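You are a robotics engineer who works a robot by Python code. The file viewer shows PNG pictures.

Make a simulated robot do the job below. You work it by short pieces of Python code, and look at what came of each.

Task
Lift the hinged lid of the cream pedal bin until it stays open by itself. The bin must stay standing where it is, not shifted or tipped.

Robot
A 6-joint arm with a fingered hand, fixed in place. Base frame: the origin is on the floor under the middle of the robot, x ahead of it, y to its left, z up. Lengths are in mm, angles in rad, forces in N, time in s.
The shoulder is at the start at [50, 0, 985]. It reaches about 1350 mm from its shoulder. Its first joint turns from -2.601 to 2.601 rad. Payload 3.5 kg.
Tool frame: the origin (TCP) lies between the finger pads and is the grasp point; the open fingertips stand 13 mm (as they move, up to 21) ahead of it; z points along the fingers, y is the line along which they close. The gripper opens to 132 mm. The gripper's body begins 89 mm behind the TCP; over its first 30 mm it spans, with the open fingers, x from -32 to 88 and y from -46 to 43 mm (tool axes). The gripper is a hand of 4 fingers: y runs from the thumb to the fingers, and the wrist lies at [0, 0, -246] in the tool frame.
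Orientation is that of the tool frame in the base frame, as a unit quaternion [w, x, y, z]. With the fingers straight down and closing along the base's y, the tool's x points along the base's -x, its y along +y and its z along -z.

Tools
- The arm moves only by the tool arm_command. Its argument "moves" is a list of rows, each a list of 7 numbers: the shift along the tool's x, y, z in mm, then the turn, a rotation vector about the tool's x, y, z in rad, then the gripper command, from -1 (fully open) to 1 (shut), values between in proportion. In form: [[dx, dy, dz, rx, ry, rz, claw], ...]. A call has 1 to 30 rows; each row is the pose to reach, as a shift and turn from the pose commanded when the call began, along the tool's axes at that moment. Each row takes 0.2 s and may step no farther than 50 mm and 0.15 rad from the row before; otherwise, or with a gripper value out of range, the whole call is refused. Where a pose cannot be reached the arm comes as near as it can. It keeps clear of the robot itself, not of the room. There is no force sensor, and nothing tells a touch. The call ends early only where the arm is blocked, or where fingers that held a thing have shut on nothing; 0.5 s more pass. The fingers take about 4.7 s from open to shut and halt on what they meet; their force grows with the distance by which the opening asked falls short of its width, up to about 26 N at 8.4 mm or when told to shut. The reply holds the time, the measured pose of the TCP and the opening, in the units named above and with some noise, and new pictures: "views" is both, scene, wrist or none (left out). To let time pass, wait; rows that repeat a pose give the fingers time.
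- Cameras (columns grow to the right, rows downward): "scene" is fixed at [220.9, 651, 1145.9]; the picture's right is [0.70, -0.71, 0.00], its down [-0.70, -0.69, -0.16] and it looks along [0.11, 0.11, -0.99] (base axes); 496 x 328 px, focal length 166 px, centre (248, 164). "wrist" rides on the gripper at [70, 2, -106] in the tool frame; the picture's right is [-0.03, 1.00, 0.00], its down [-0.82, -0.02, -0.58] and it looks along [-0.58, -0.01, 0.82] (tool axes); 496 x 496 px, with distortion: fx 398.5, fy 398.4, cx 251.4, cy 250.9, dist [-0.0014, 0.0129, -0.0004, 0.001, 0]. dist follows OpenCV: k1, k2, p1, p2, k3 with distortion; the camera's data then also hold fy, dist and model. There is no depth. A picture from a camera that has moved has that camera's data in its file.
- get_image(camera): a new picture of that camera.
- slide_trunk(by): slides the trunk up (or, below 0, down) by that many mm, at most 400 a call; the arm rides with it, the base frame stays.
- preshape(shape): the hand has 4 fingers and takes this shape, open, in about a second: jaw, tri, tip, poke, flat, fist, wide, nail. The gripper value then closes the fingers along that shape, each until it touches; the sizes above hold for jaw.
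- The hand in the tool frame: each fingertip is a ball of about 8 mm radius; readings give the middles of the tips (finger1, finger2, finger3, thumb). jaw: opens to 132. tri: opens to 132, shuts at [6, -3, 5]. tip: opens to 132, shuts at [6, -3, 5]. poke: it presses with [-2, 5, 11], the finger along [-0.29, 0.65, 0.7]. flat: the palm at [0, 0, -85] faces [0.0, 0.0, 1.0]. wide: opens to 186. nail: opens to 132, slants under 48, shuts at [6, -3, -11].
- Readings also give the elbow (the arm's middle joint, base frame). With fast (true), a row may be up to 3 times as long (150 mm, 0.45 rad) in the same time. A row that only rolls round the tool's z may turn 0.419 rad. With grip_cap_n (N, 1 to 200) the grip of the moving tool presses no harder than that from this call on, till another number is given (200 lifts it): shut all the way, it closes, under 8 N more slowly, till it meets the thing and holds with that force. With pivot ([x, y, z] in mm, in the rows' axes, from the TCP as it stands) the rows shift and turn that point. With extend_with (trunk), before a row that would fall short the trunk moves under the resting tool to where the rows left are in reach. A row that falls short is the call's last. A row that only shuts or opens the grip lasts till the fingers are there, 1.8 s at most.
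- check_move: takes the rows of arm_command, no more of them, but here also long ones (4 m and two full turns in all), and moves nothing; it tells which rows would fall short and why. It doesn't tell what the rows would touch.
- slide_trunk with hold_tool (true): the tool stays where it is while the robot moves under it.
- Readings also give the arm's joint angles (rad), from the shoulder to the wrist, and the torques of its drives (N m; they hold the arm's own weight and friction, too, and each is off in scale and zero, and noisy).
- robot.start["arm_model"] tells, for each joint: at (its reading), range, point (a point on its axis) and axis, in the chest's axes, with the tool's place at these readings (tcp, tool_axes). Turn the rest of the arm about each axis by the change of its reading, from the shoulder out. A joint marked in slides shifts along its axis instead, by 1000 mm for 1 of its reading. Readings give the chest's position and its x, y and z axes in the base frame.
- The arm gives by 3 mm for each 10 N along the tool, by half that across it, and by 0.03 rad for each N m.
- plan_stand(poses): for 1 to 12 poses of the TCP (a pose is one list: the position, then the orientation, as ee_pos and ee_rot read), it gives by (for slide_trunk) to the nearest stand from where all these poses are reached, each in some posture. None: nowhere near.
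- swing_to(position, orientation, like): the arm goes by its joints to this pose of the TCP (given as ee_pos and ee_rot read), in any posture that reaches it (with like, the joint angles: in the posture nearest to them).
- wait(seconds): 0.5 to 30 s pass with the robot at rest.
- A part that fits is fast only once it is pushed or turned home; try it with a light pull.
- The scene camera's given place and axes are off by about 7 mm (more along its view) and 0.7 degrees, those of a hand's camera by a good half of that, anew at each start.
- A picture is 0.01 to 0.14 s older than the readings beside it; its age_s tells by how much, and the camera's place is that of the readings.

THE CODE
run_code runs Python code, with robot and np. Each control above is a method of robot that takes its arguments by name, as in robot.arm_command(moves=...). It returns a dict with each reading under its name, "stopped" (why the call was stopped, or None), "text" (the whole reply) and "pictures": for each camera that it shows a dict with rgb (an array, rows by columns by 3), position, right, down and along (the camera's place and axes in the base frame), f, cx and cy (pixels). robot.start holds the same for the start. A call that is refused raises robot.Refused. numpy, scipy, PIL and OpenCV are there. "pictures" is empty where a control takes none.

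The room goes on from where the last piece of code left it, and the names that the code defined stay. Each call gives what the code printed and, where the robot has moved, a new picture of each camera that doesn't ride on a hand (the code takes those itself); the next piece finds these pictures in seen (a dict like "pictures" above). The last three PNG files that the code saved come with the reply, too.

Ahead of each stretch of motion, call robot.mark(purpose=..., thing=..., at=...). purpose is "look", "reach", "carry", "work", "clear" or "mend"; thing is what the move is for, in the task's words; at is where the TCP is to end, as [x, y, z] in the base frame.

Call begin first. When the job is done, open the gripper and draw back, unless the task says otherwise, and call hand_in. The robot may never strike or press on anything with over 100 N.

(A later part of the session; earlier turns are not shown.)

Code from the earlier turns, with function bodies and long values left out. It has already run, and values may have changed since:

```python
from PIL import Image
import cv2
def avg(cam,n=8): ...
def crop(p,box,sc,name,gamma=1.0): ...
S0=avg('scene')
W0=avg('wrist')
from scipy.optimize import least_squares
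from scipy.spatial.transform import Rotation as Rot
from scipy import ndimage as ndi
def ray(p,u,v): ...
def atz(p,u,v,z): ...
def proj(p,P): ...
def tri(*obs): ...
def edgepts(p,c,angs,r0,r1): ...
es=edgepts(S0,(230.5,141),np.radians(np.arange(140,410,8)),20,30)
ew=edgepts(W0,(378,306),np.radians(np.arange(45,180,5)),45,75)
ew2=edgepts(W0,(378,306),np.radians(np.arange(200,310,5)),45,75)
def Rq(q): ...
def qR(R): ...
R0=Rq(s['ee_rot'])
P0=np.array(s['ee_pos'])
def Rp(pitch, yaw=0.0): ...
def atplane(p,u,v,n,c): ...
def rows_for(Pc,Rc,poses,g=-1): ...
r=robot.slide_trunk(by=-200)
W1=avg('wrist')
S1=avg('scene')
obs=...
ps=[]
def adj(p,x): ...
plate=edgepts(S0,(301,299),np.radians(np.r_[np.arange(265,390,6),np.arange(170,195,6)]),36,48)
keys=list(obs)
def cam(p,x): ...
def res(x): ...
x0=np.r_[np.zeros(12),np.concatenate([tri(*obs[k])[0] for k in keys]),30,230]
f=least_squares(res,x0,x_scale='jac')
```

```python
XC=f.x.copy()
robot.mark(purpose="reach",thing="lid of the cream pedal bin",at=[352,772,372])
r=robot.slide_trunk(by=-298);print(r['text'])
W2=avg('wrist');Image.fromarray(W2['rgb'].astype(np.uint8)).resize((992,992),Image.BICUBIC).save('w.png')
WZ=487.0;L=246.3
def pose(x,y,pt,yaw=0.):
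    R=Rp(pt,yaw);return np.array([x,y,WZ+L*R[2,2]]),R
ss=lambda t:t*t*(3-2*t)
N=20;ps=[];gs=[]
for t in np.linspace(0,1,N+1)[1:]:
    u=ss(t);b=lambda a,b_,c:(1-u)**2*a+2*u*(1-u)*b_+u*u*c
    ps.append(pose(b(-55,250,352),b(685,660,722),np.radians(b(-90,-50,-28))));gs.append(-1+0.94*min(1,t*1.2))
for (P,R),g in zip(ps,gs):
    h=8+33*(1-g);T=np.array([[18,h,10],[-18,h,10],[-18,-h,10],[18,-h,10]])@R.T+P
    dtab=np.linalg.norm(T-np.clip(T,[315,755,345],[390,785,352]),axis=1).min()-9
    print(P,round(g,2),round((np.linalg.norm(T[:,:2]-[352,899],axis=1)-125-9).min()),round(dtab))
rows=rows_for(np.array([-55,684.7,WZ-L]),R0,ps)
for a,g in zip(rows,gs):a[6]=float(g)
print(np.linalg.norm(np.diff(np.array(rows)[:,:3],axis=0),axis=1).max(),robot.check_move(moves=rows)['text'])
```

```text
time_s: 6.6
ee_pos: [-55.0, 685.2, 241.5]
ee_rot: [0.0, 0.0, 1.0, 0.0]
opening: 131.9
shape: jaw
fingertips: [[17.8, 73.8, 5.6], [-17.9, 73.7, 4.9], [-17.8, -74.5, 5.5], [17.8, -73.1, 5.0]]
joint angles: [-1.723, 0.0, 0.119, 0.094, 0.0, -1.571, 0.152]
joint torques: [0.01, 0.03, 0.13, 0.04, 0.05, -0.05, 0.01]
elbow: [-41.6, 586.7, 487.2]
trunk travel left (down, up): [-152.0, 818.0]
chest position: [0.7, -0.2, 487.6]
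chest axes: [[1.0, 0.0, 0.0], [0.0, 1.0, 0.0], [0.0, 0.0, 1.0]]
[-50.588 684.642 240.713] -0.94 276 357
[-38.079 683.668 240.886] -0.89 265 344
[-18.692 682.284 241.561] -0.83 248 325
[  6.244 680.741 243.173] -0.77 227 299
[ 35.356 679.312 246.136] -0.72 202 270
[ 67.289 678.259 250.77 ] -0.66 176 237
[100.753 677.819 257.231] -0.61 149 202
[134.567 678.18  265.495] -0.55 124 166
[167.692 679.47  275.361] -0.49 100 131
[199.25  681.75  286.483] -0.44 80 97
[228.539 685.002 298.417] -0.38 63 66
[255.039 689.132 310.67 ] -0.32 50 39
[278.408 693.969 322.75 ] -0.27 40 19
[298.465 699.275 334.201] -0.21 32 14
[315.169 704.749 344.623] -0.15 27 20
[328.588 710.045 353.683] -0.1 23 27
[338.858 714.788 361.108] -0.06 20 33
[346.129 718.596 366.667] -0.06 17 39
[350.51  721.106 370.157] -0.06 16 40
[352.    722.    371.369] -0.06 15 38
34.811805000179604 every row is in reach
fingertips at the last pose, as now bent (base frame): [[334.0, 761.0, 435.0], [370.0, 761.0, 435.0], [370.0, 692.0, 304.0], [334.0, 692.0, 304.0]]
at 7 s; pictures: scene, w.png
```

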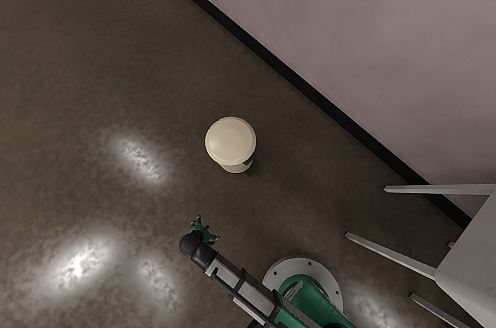

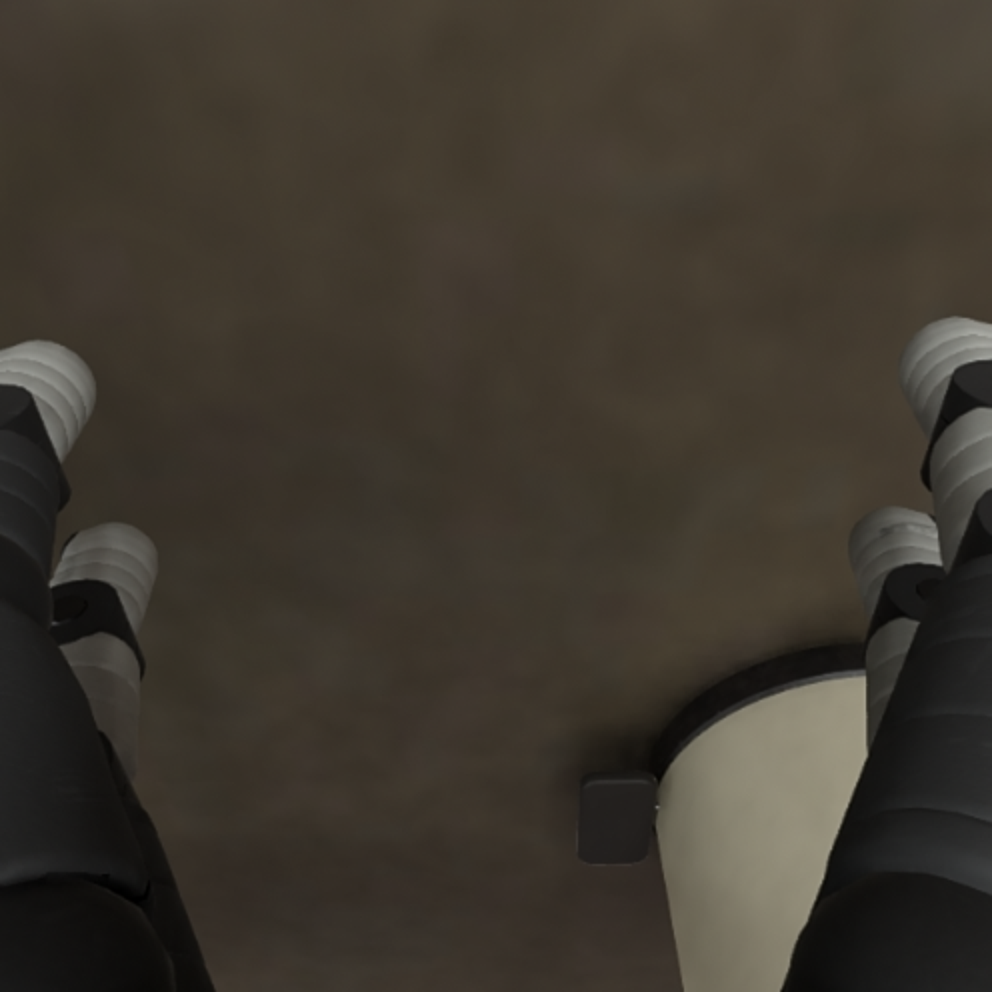

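```python
obs['p_out-'].append((W2,289.3,388.0));obs['p_out+'].append((W2,287.8,431.8))
f=least_squares(res,XC,x_scale='jac',loss='soft_l1');XC=f.x.copy();print(XC[:12],XC[12:27].reshape(5,3))
ps=[];gs=[]
for t in np.linspace(0,1,N+1)[1:]:
    u=ss(t);b=lambda a,b_,c:(1-u)**2*a+2*u*(1-u)*b_+u*u*c
    ps.append(pose(b(-55,270,352),b(685,630,712),np.radians(b(-90,-45,-30))));gs.append(-1+0.94*min(1,t*1.3))
def cur(r): return np.array(r['ee_pos']),Rq(r['ee_rot'])
Pc,Rc=np.array([-55,684.8,WZ-L]),R0
def go(ps,gs,dry=False):
    global Pc,Rc
    rows=rows_for(Pc,Rc,ps)
    for a,g in zip(rows,np.broadcast_to(gs,len(rows))):a[6]=float(g)
    c=robot.check_move(moves=rows)['text']
    if dry or not c.startswith('every row'): print(c);return None
    r=robot.arm_command(moves=rows);Pc,Rc=ps[-1];print(r['text'],'\ncommanded',Pc,np.round(qR(Rc),3));return r
robot.mark(purpose="reach",thing="lid of the cream pedal bin",at=[352,772,365])
r=go(ps,gs);G=gs[-1]
W3=avg('wrist');crop(W3,(0,0,496,496),2,'w.png',0.7)
```

```text
[-0.564 -4.746  1.475  0.018 -0.001  0.001  0.434  0.021 -0.949  0.006 -0.    -0.002] [[316.591 754.912 350.81 ]
 [313.505 780.056 350.727]
 [385.972 755.267 350.94 ]
 [305.735 724.909  34.265]
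 [402.065 725.601  34.372]]
time_s: 11.1
ee_pos: [352.4, 713.0, 364.2]
ee_rot: [0.001, 0.001, 0.868, 0.497]
opening: 69.0
shape: jaw
fingertips: [[17.6, 43.5, 4.4], [-17.8, 43.0, 5.8], [-17.8, -43.1, 4.9], [18.6, -42.8, 5.9]]
joint angles: [-1.028, 0.0, 0.063, 0.04, 0.723, -0.738, -0.874]
joint torques: [0.29, 0.04, 0.27, 0.25, 0.57, 0.58, 0.0]
elbow: [300.2, 415.3, 485.1]
joints allow a turn about the tool's z of: [3.84, -2.094]
trunk travel left (down, up): [-152.0, 818.0]
chest position: [0.4, -0.4, 488.5]
chest axes: [[1.0, 0.0, 0.0], [0.0, 1.0, 0.0], [0.0, 0.0, 1.0]] 
commanded [352.   712.   363.85] [0.    0.    0.866 0.5  ]
at 11 s; pictures: scene, w.png
```

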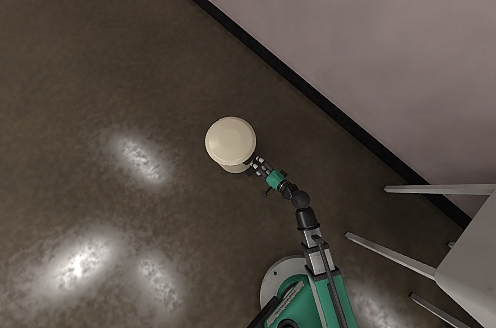

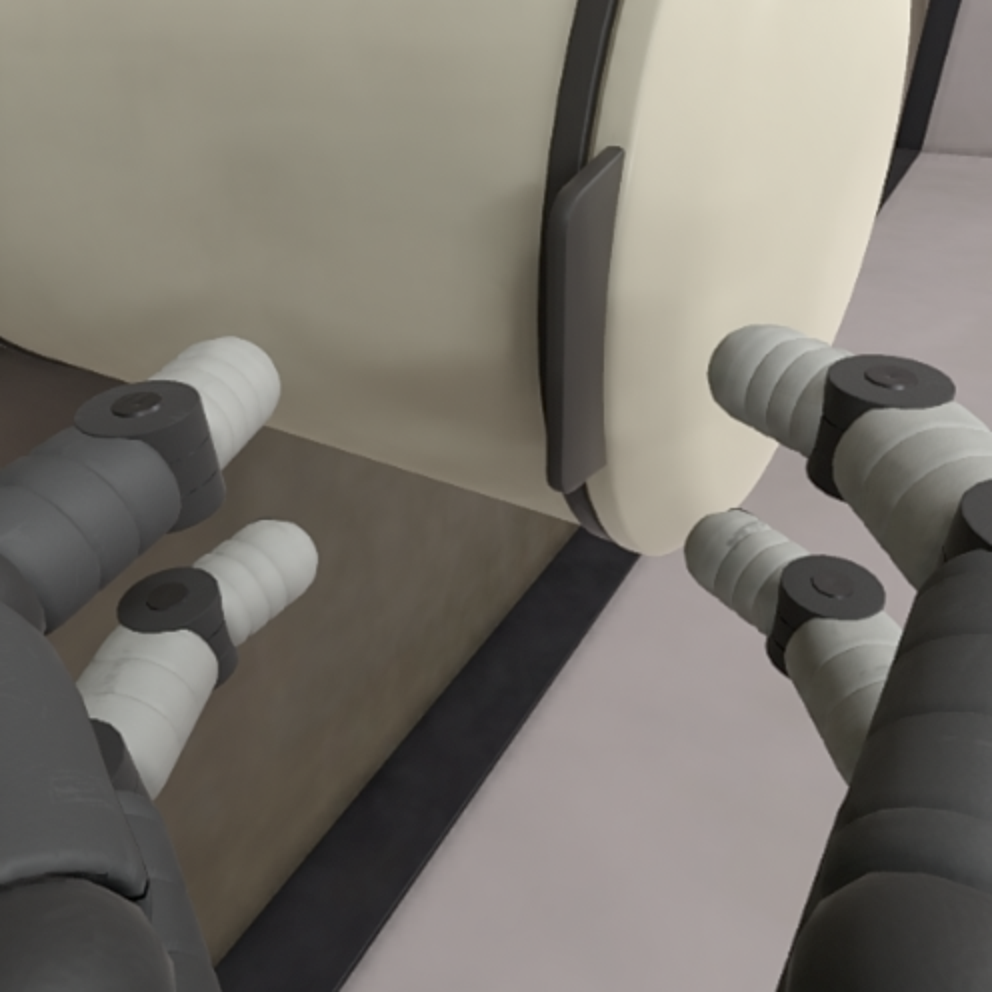

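```python
obs['t_out-'].append((W3,283.8,105.0));obs['t_in-'].append((W3,312,74.7));obs['t_out+'].append((W3,281,247))
f=least_squares(res,XC,x_scale='jac',loss='soft_l1');XC=f.x.copy();print(XC[:12],XC[12:27].reshape(5,3),f.fun[12:52])
Pm,Rm=cur(r);T=np.array(r['fingertips'])@Rm.T+Pm;print(T,proj(cam(W3,XC),T)*2,proj(W3,T)*2)
# lid circle
c0,cw0,cw3=cam(S0,XC),cam(W0,XC),cam(W3,XC)
zt=XC[14]
for p,e,z in((c0,es,zt+1),(cw0,ew,zt+1),(cw0,np.r_[ew,ew2],None)):
    pts=np.array([atz(p,u,v,z if z else (zt+1 if i<len(ew) else zt-6)) for i,(u,v) in enumerate(e)])
    g=least_squares(lambda x:np.linalg.norm(pts[:,:2]-x[:2],axis=1)-x[2],[350,900,125],loss='soft_l1');print(g.x,np.std(g.fun))
crop(W3,(240,0,360,140),8,'a.png',0.5)
im=cv2.resize((255*(W3['rgb']/255)**.7).astype(np.uint8),None,fx=2,fy=2,interpolation=cv2.INTER_CUBIC)
a=np.radians(np.arange(180,360,3))
for z,rad,col in((zt,g.x[2],(255,0,0)),(zt-17,g.x[2],(0,255,0)),(zt-50,g.x[2]-3,(0,0,255))):
    for u,v in proj(cw3,np.c_[g.x[0]+rad*np.cos(a),g.x[1]+rad*np.sin(a),0*a+z]): cv2.circle(im,(int(2*u),int(2*v)),2,col,-1)
Image.fromarray(im).save('w.png')
```

```text
[ 0.103 -4.789 -1.349  0.022 -0.001  0.004  0.085 -0.269 -7.787 -0.     0.002 -0.004] [[321.526 756.817 355.415]
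 [315.645 782.347 355.535]
 [388.074 757.541 355.613]
 [307.928 726.506  39.446]
 [405.382 727.517  39.569]] [ 0.704 -0.508  0.808  1.361 -0.882  1.82  -0.042 -0.373 -0.792 -0.128  0.957 -0.683 -0.548  0.291 -0.118  0.064  0.398 -1.458  0.928 -0.822 -0.47
 -2.332  0.148  0.28  -0.433  1.106 -0.609 -1.207 -0.439  0.614  0.765  0.463  0.358  0.774 -0.315  0.749 -0.06   0.487  0.384 -1.596]
[[334.844 738.862 399.475]
 [370.248 739.72  398.361]
 [370.181 695.36  324.563]
 [333.784 696.474 324.288]] [[760.659 356.398]
 [724.536 526.545]
 [267.87  536.861]
 [228.778 356.855]] [[779.251 344.283]
 [739.221 525.736]
 [257.631 538.576]
 [213.313 347.514]]
[353.499 902.689 126.887] 0.8104319919126899
[355.501 905.951 129.079] 0.5104887275916895
[356.404 905.013 128.195] 0.6341388931207576
at 11 s; pictures: a.png, w.png
```

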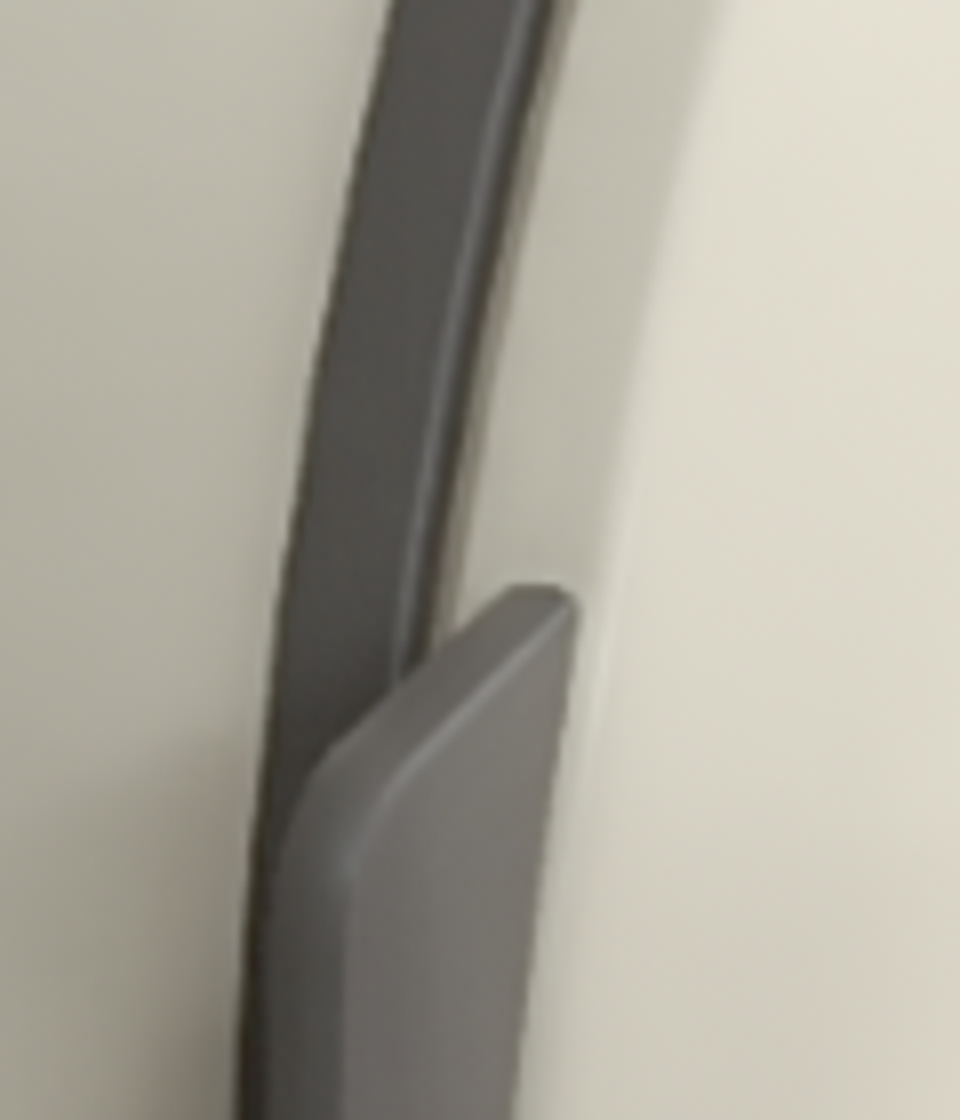

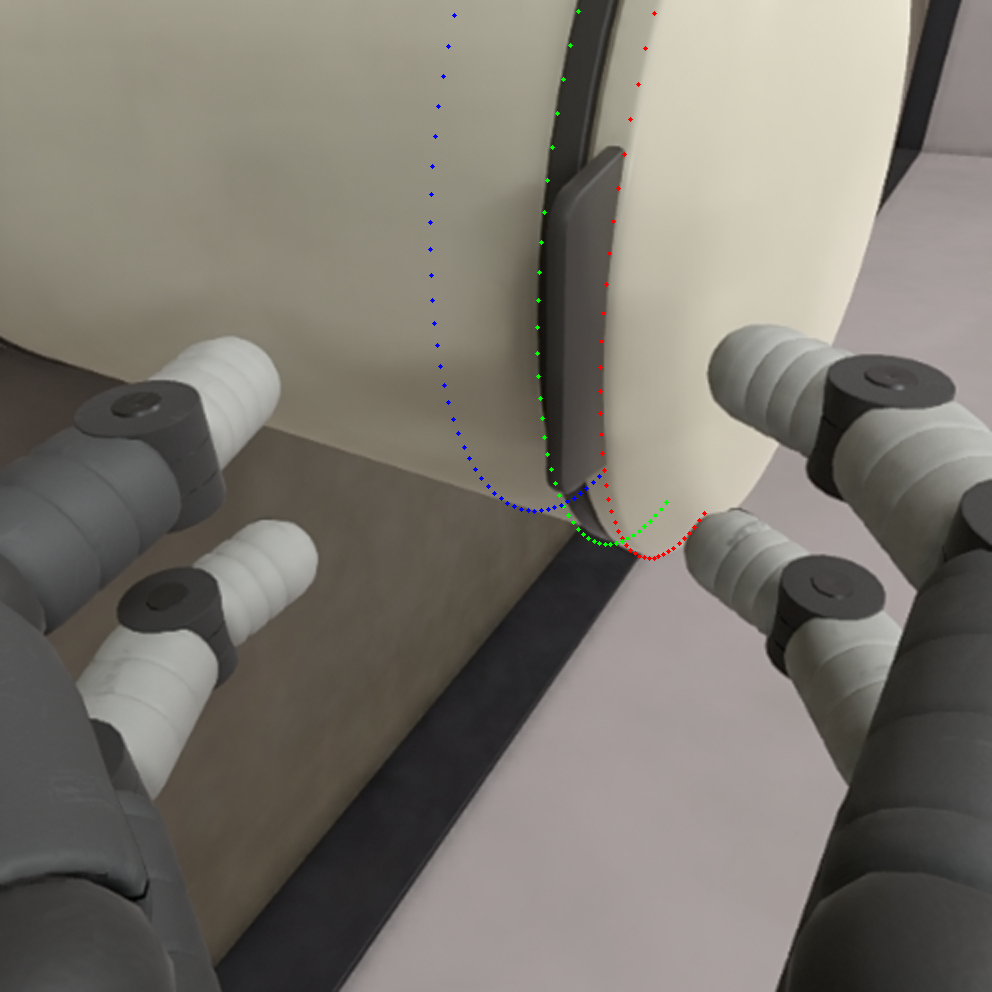

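```python
TIP=np.array([0,-43,5.4]);LV=np.hypot(L+TIP[2],TIP[1]);A0=np.arctan2(-TIP[1],L+TIP[2])
def tippose(x,y,z):
    R=Rp(np.arcsin((z-WZ)/LV)+A0);return np.array([x,y,z])-R@TIP,R
t0=Pc+Rc@TIP;t1=np.array([354.5,763.5,337])
ps=[]
for t in np.linspace(0,1,8)[1:]:
    u=ss(t);q=t0+(t1-t0)*np.array([u,u,u*u]);ps.append(tippose(*q))
robot.mark(purpose="reach",thing="lid of the cream pedal bin",at=[float(x) for x in ps[-1][0]])
r=go(ps,G)
W4=avg('wrist');crop(W4,(0,0,496,496),2,'w.png',0.7)
print(2*proj(cam(W4,XC),XC[12:21].reshape(3,3)))
```

```text
time_s: 12.8
ee_pos: [352.9, 778.4, 379.0]
ee_rot: [0.001, 0.001, 0.849, 0.528]
opening: 69.0
shape: jaw
fingertips: [[17.6, 43.5, 4.4], [-17.8, 43.0, 5.8], [-17.8, -43.1, 4.9], [18.6, -42.8, 5.9]]
joint angles: [-1.072, 0.0, 0.089, 0.066, 0.77, -0.663, -0.888]
joint torques: [0.01, 0.04, -0.12, -0.25, 0.44, 0.65, 0.06]
elbow: [303.8, 470.2, 486.6]
joints allow a turn about the tool's z of: [3.84, -2.094]
trunk travel left (down, up): [-152.0, 818.0]
chest position: [0.2, -0.3, 487.3]
chest axes: [[1.0, 0.0, 0.0], [0.0, 1.0, 0.0], [0.0, 0.0, 1.0]] 
commanded [354.5   777.697 377.946] [0.    0.    0.849 0.528]
[[270.785 313.005]
 [370.925 219.144]
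 [342.423 651.649]]
at 13 s; pictures: scene, w.png
```

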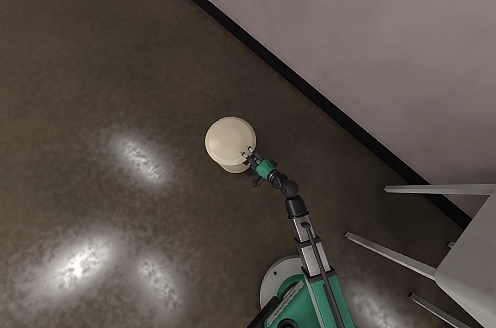

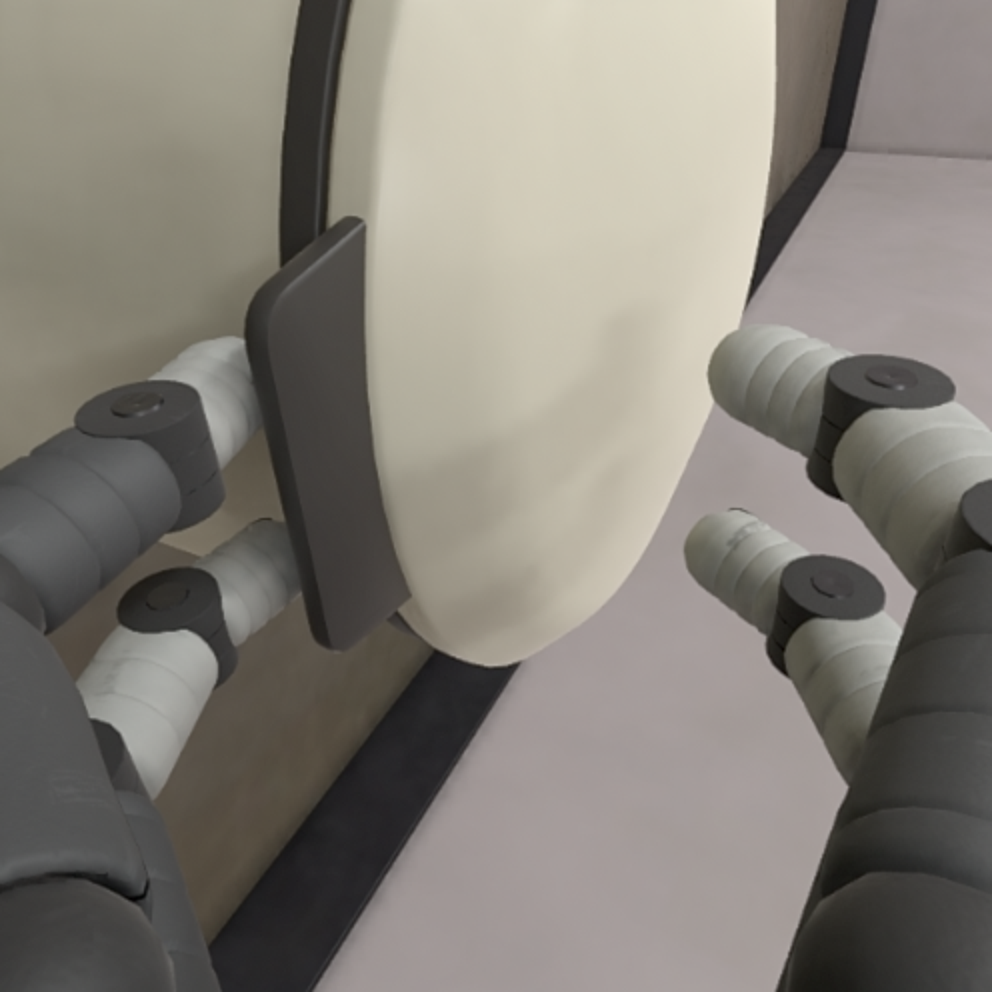

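```python
obs['t_out-'].append((W4,134,150.5));obs['t_in-'].append((W4,183,111));obs['t_out+'].append((W4,169,327.5))
f=least_squares(res,XC,x_scale='jac',loss='soft_l1');XC=f.x.copy();print(XC[:12],XC[12:27].reshape(5,3))
H=np.array([1034.,347.]);Q0=np.array([765.,343.5])
def arc(phi,H,Q0):
    c,s_=np.cos(phi),np.sin(phi);d=Q0-H;return H+np.array([c*d[0]+s_*d[1],-s_*d[0]+c*d[1]])
ph=[-0.7,0.2,1.4,3,5,7.5,10.5,13.5,16.5,19.5,22.5,25.5,28.5,31.5,34.5,37.5,40.5,43,45,46]
ps=[tippose(354.5,*arc(np.radians(a),H,Q0)) for a in ph]
robot.mark(purpose="work",thing="lid of the cream pedal bin",at=[float(x) for x in tippose(354.5,*arc(np.radians(95),H,Q0))[0]])
r=go(ps,G)
W5=avg('wrist');crop(W5,(0,0,496,496),2,'w.png',0.7)
S5=avg('scene');crop(S5,(175,85,305,215),8,'s.png',0.6)
```

```text
[-0.041 -4.825 -0.657  0.021  0.     0.004 -0.355 -0.072 -7.335  0.001  0.001 -0.003] [[319.919 756.121 355.238]
 [315.663 780.482 355.382]
 [386.982 755.608 355.613]
 [307.346 725.128  39.27 ]
 [404.631 726.005  39.393]]
time_s: 17.3
ee_pos: [355.9, 823.2, 576.7]
ee_rot: [-0.002, -0.001, 0.565, 0.825]
opening: 68.9
shape: jaw
fingertips: [[17.6, 43.5, 4.4], [-17.8, 43.0, 5.8], [-17.8, -43.1, 4.9], [18.1, -42.0, 5.5]]
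joint angles: [-1.096, 0.0, 0.105, 0.084, 2.272, -0.595, -2.182]
joint torques: [-0.3, 0.04, 0.67, 0.76, 0.61, -0.67, 0.01]
elbow: [309.3, 503.4, 489.0]
joints allow a turn about the tool's z of: [5.061, -0.698]
trunk travel left (down, up): [-152.0, 818.0]
chest position: [0.2, -0.3, 487.6]
chest axes: [[1.0, 0.0, 0.0], [0.0, 1.0, 0.0], [0.0, 0.0, 1.0]] 
commanded [354.5   824.013 576.197] [0.    0.    0.565 0.825]
at 17 s; pictures: scene, w.png, s.png
```

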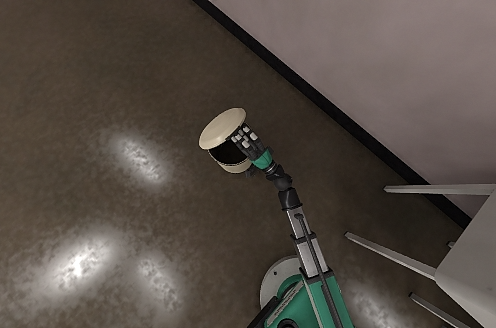

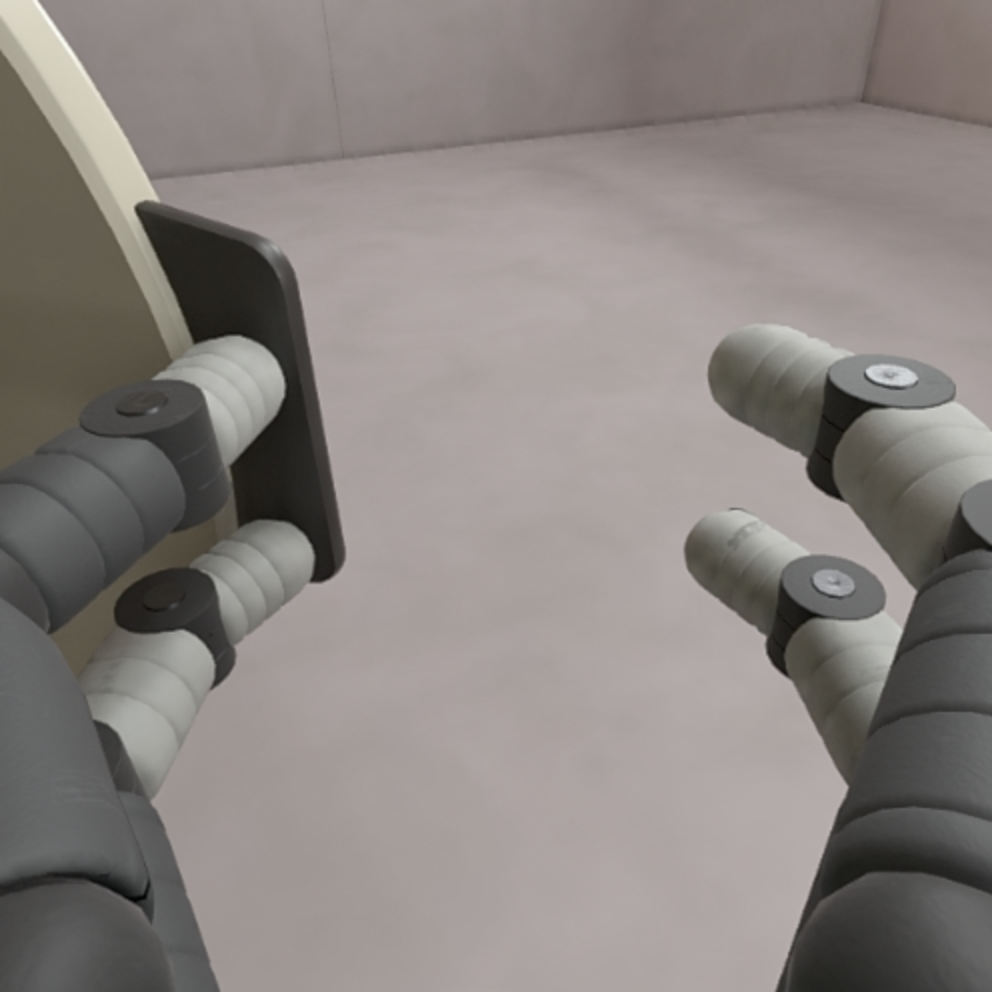

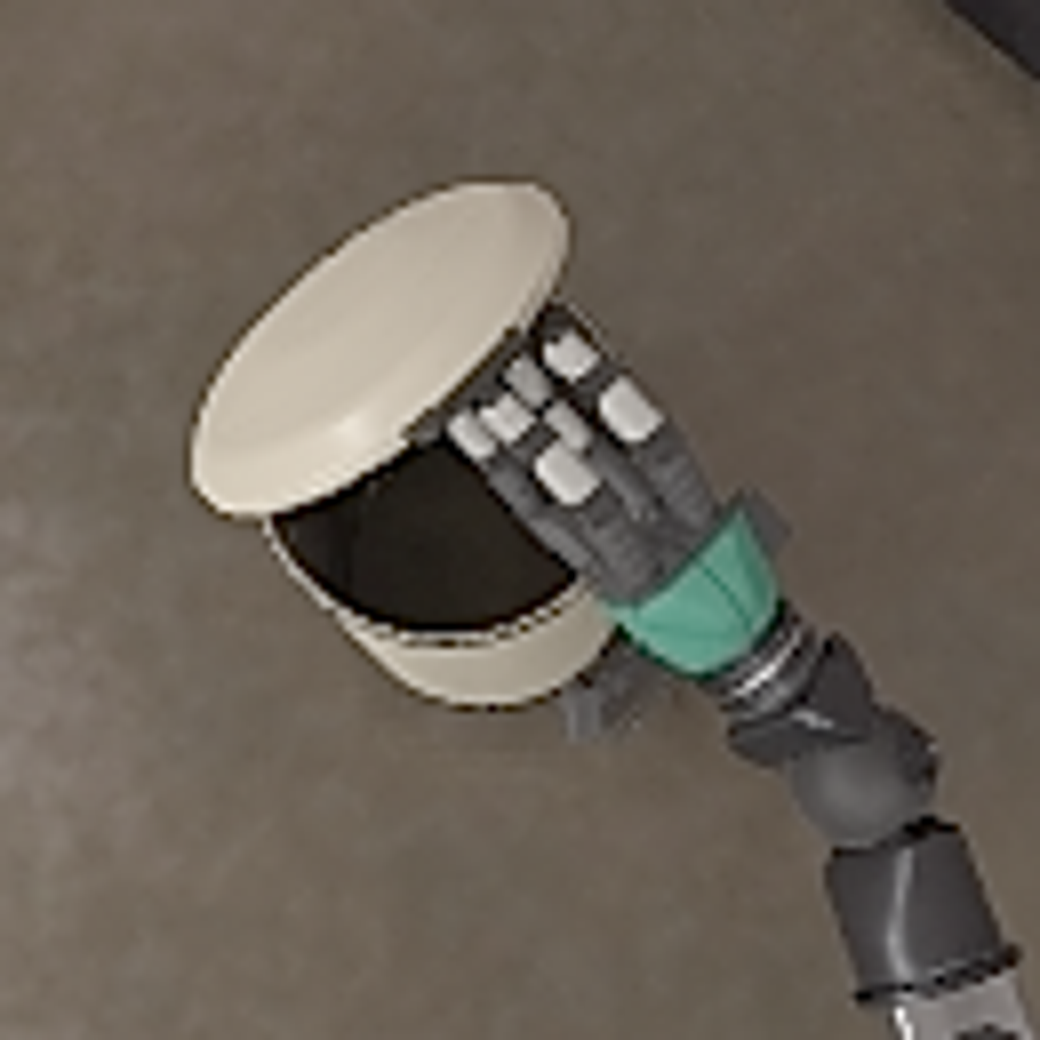

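```python
X=XC[12:21].reshape(3,3)
def tabfit(W,uv,r):
    c=cam(W,XC)
    for Xk,(u,v) in zip(X,uv):
        q=atplane(c,u/2,v/2,[1,0,0],Xk[0]);d=q[1:]-H;d0=Xk[1:]-H
        print(q,'r',round(np.linalg.norm(d),1),'r0',round(np.linalg.norm(d0),1),'angle',round(np.degrees(np.arctan2(d[1],-d[0])-np.arctan2(d0[1],-d0[0])),1))
    Pm,Rm=cur(r);T=np.array(r['fingertips'])@Rm.T+Pm;print(T[2:],np.linalg.norm(T[2:,1:]-H,axis=1))
tabfit(W5,[(290,248),(157,201),(349,582)],r)
def joints(P,R):
    w=P-L*R[:,2];az=np.arctan2(w[1],w[0]-50);er=np.array([np.cos(az),np.sin(az),0]);el=np.array([-er[1],er[0],0]);z=R[:,2]
    return w,np.arctan2(z@el,-z[2]),-np.arccos(z@er)
for a in(46,60,75,90,95,100,105,110):print(a,joints(*tippose(354.5,*arc(np.radians(a),H,Q0))))
```

```text
[319.919 850.033 552.136] r 275.5 r0 278.0 angle 46.4
[315.663 872.254 533.565] r 246.9 r0 253.7 angle 47.2
[386.982 845.581 551.66 ] r 278.2 r0 278.5 angle 45.6
[[373.587 843.426 538.274]
 [337.688 843.429 539.539]] [270.008 270.903]
46 (array([354.5  , 594.432, 487.   ]), np.float64(2.276548750402767), np.float64(-0.592390168834349))
60 (array([354.5  , 657.968, 487.   ]), np.float64(2.52451232366948), np.float64(-0.6745965714357393))
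75 (array([354.5  , 735.037, 487.   ]), np.float64(2.678255108991458), np.float64(-0.747479477903597))
90 (array([354.5  , 810.135, 487.   ]), np.float64(2.7450558687251765), np.float64(-0.7718012124393099))
95 (array([354.5  , 833.174, 487.   ]), np.float64(2.751440803564847), np.float64(-0.7654773535804746))
100 (array([354.5  , 854.899, 487.   ]), np.float64(2.7505228860385995), np.float64(-0.7515127991642654))
105 (array([354.5  , 875.244, 487.   ]), np.float64(2.7423728672243777), np.float64(-0.7300696640411898))
110 (array([354.5  , 894.216, 487.   ]), np.float64(2.7267878943454065), np.float64(-0.7015513917304814))
at 17 s; pictures: none, as the robot has not moved
```

```python
ph=[47,49.5,52.5,55.5,58.5,61.5,64.5,67.5,70.5,73.5,76,78.5,80.5,82,83]
ps=[tippose(354.,*arc(np.radians(a),H,Q0+[2.5*min(1,(a-46)/20),0])) for a in ph]
Q1=Q0+[2.5,0]
r=go(ps,G)
W6=avg('wrist');crop(W6,(0,0,496,496),2,'w.png',0.7)
S6=avg('scene');crop(S6,(165,75,295,205),8,'s.png',0.6)
```

```text
time_s: 20.6
ee_pos: [353.6, 967.7, 641.7]
ee_rot: [-0.003, 0.002, 0.431, 0.902]
opening: 69.3
shape: jaw
fingertips: [[17.6, 43.5, 4.4], [-17.8, 43.0, 5.8], [-18.1, -41.9, 4.7], [18.3, -43.1, 5.4]]
joint angles: [-1.197, 0.0, 0.187, 0.166, 2.717, -0.759, -2.578]
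joint torques: [0.13, 0.04, -0.45, -0.53, 0.41, -0.76, 0.0]
elbow: [317.2, 680.4, 489.1]
joints allow a turn about the tool's z of: [5.585, -0.349]
trunk travel left (down, up): [-152.0, 818.0]
chest position: [0.2, -0.3, 487.6]
chest axes: [[1.0, 0.0, 0.0], [0.0, 1.0, 0.0], [0.0, 0.0, 1.0]] 
commanded [354.    966.911 641.231] [0.    0.    0.432 0.902]
at 21 s; pictures: scene, w.png, s.png
```

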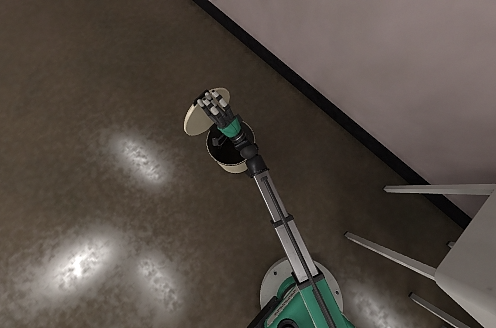

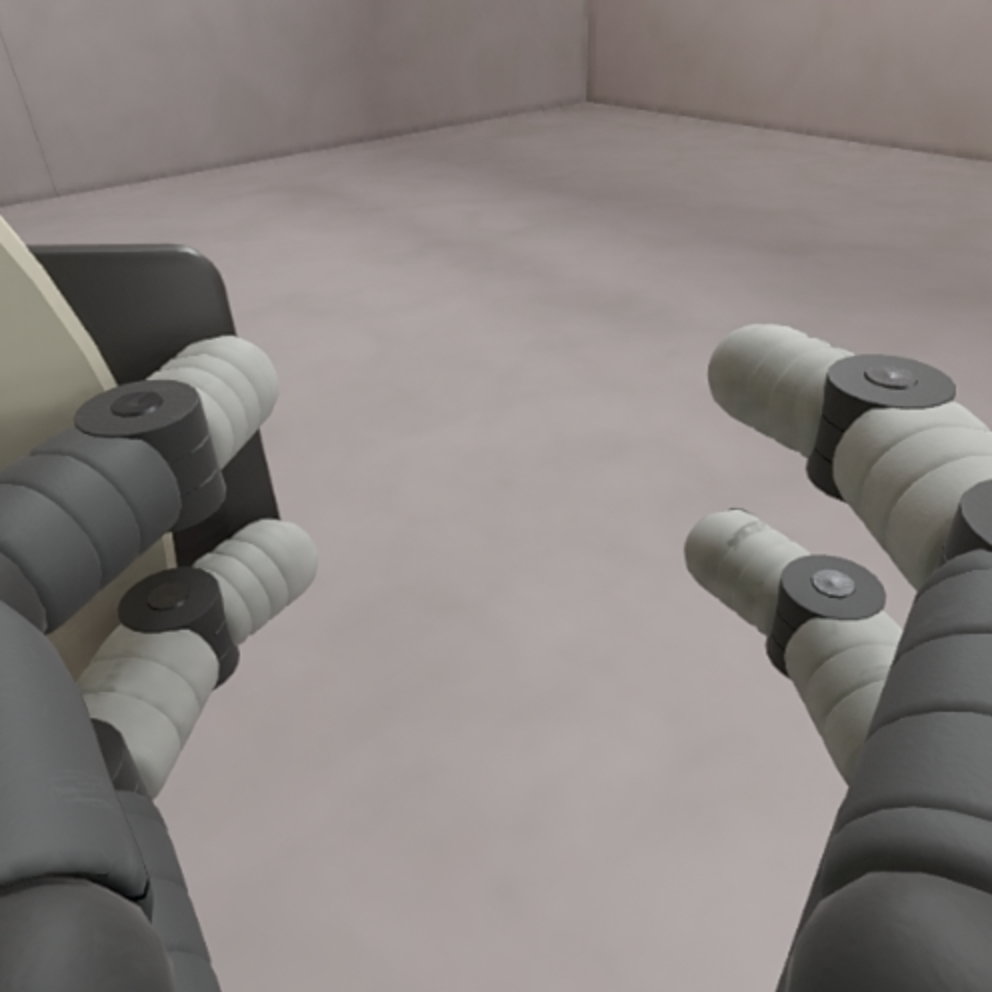

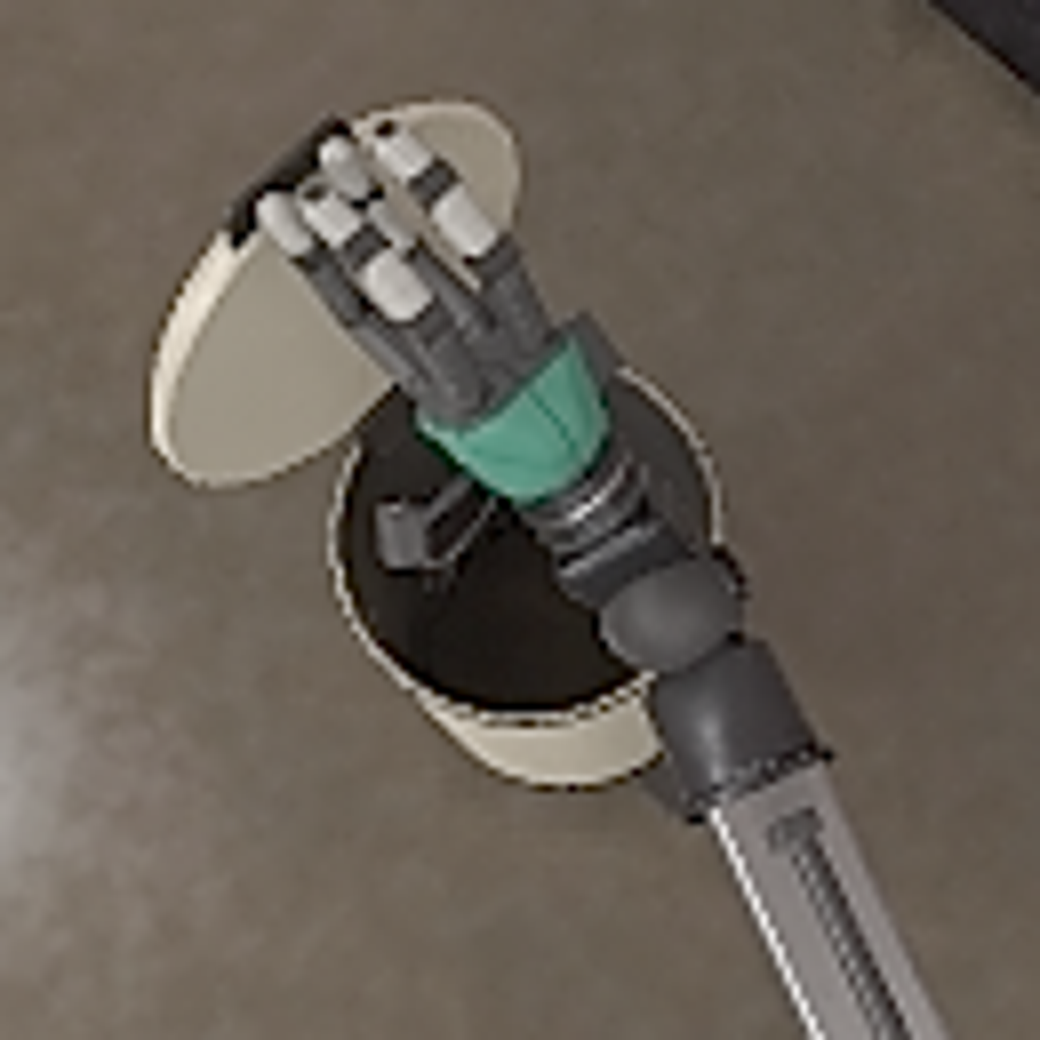

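```python
tabfit(W6,[(216,245)],r)
c=cam(W6,XC)
for uv in[(237,335),(262,430),(279,517)]:
    for yy in(1005,1010,1015):print(uv,atplane(c,uv[0]/2,uv[1]/2,[0,1,0],yy))
def foot(S): return edgepts(S,(236,153),np.radians(np.arange(75,130,6)),16.5,25).mean(0)
print(foot(S0),foot(S5),foot(S6))
```

```text
[ 319.919 1016.532  621.195] r 274.8 r0 278.0 angle 84.7
[[371.405 997.746 611.943]
 [334.998 998.91  611.674]] [267.411 266.99 ]
(237, 335) [ 331.703 1005.     617.287]
(237, 335) [ 333.801 1010.     618.962]
(237, 335) [ 335.898 1015.     620.637]
(262, 430) [ 350.496 1005.     617.757]
(262, 430) [ 353.326 1010.     619.45 ]
(262, 430) [ 356.155 1015.     621.144]
(279, 517) [ 370.069 1005.     617.099]
(279, 517) [ 373.662 1010.     618.767]
(279, 517) [ 377.254 1015.     620.435]
[232.006 171.777] [232.009 171.767] [232.003 171.767]
at 21 s; pictures: none, as the robot has not moved
```

```python
ph=[83.7,85,86.5,88,89.5,91,92,92.7,93]
ps=[tippose(354.,*arc(np.radians(a),H,Q1+[1.5*(a-83)/10,0])) for a in ph]
Q2=Q1+[1.5,0]
r=go(ps,G)
W7=avg('wrist');crop(W7,(0,0,496,496),2,'w.png',0.7)
S7=avg('scene');crop(S7,(165,75,295,205),8,'s.png',0.6);print(foot(S7))
```

```text
time_s: 22.9
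ee_pos: [354.2, 1012.5, 641.8]
ee_rot: [-0.002, -0.001, 0.432, 0.902]
opening: 67.1
shape: jaw
fingertips: [[17.6, 43.5, 4.4], [-17.8, 43.0, 5.8], [-18.1, -41.9, 4.7], [18.9, -41.3, 4.8]]
joint angles: [-1.215, 0.0, 0.208, 0.187, 2.726, -0.754, -2.601]
joint torques: [-1.32, 0.05, 5.92, 6.06, 0.2, -0.18, -0.03]
elbow: [318.7, 724.2, 488.5]
joints allow a turn about the tool's z of: [5.585, -0.349]
trunk travel left (down, up): [-152.0, 818.0]
chest position: [0.2, -0.4, 487.7]
chest axes: [[1.0, 0.0, 0.0], [0.0, 1.0, 0.0002], [0.0, -0.0002, 1.0]] 
commanded [ 354.    1013.138  641.862] [0.    0.    0.431 0.902]
[232.004 171.748]
at 23 s; pictures: scene, w.png, s.png
```

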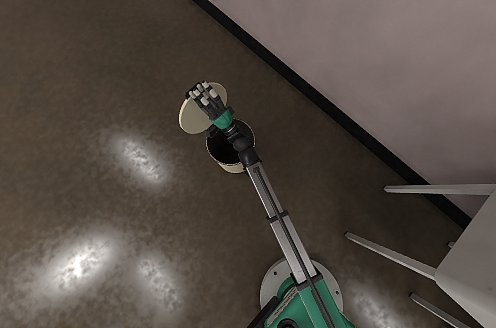

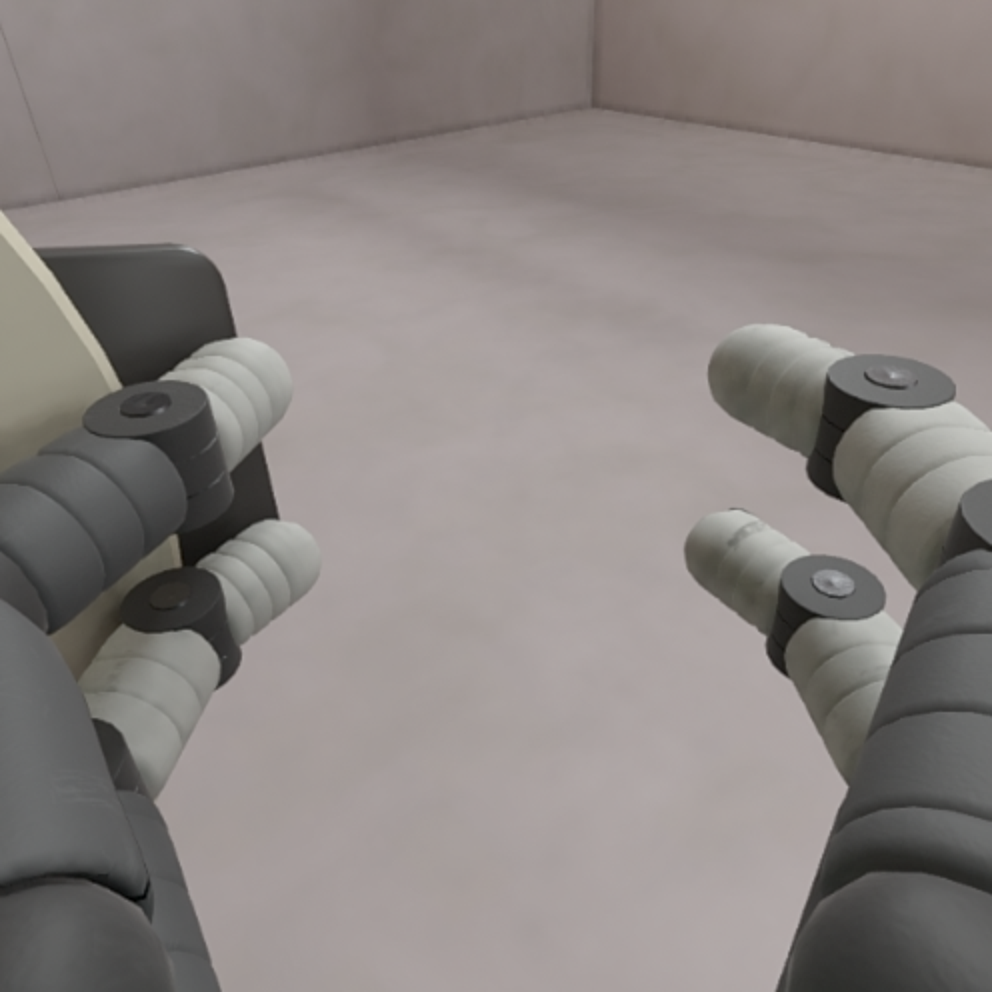

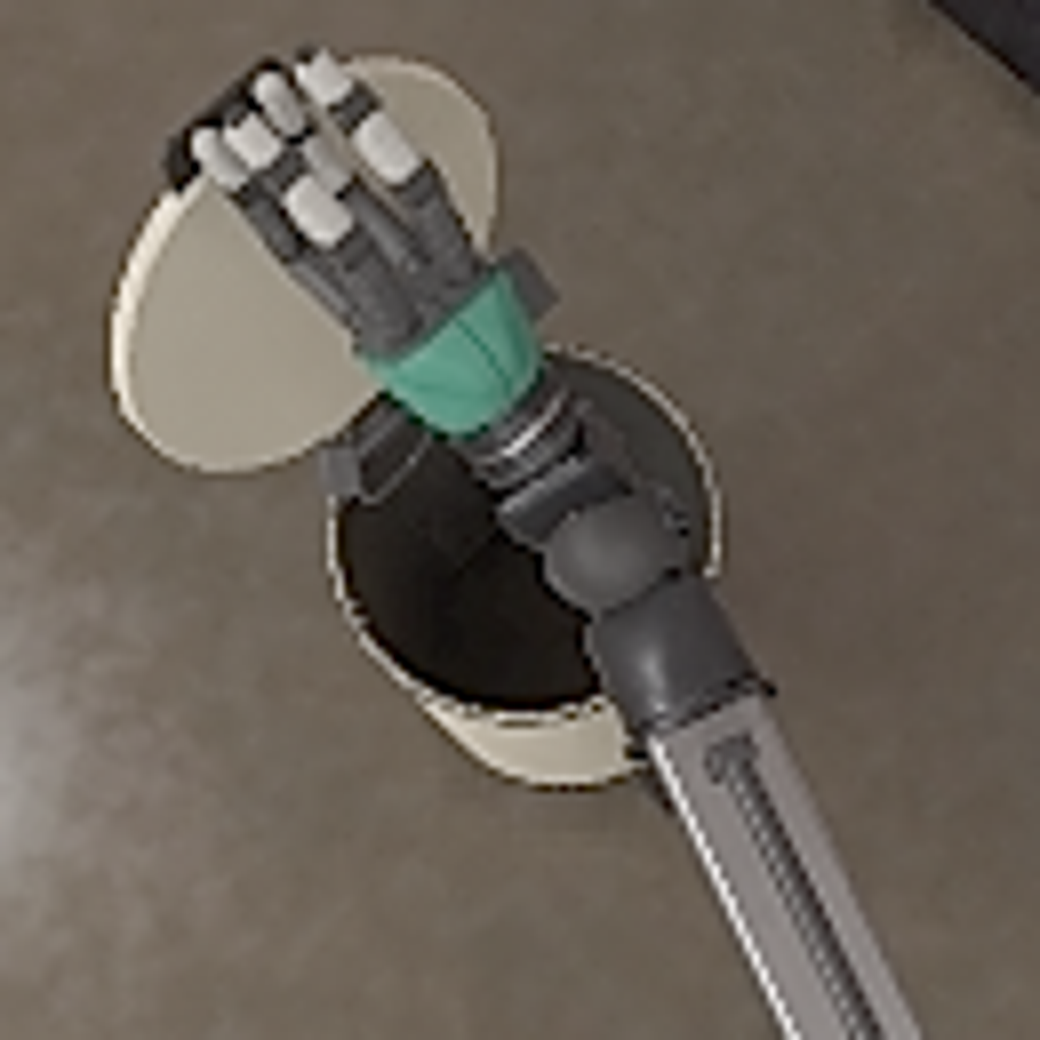

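```python
tabfit(W7,[(216,244)],r)
def shift(A,B,boxes):
    a=ndi.gaussian_filter(A['rgb'].mean(2),0.8);b=ndi.gaussian_filter(B['rgb'].mean(2),0.8)
    g=np.concatenate([np.mgrid[y0:y1,x0:x1].reshape(2,-1) for x0,y0,x1,y1 in boxes],1)
    return least_squares(lambda x:x[2]*ndi.map_coordinates(b,[g[0]+x[1],g[1]+x[0]],order=3)-a[g[0],g[1]],[0.01,0.01,1]).x
rim=[(203,142,213,153),(224,161,238,168),(250,126,258,139)]
print('rim shift px',shift(S6,S7,rim))
```

```text
[ 319.919 1052.47   617.044] r 270.7 r0 278.0 angle 92.2
[[ 372.168 1042.507  612.101]
 [ 335.17  1042.044  612.628]] [265.238 265.75 ]
rim shift px [-0.306 -0.332  0.979]
at 23 s; pictures: none, as the robot has not moved
```

```python
ph=[92.8,92.5,92.2,91.9,91.6,91.2,90.6,89.6,88,85.5,83,81.5,81]
ps=[tippose(354.,*arc(np.radians(a),H,Q2)) for a in ph]
END=pose(354,730,np.radians(32))
robot.mark(purpose="clear",thing="lid of the cream pedal bin",at=[float(x) for x in END[0]])
r=go(ps,G)
W8=avg('wrist');crop(W8,(0,0,496,496),2,'w.png',0.7)
S8=avg('scene');crop(S8,(165,75,295,205),8,'s.png',0.6);print(foot(S8),shift(S6,S8,rim))
```

```text
time_s: 25.8
ee_pos: [354.0, 958.5, 638.2]
ee_rot: [-0.001, -0.002, 0.435, 0.9]
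opening: 70.1
shape: jaw
fingertips: [[17.6, 43.5, 4.4], [-17.8, 43.0, 5.8], [-18.3, -43.5, 4.6], [17.9, -42.3, 5.5]]
joint angles: [-1.192, 0.0, 0.182, 0.162, 2.7, -0.756, -2.567]
joint torques: [-0.29, 0.04, 0.53, 0.47, 0.41, -0.67, 0.01]
elbow: [319.1, 671.3, 485.4]
joints allow a turn about the tool's z of: [5.585, -0.349]
trunk travel left (down, up): [-152.0, 818.0]
chest position: [-0.8, -0.7, 486.6]
chest axes: [[1.0, 0.0, 0.0], [0.0, 1.0, 0.0], [0.0, 0.0, 1.0]] 
commanded [354.    958.344 638.734] [0.    0.    0.438 0.899]
[232.006 171.758] [-0.026  0.007  0.996]
at 26 s; pictures: scene, w.png, s.png
```

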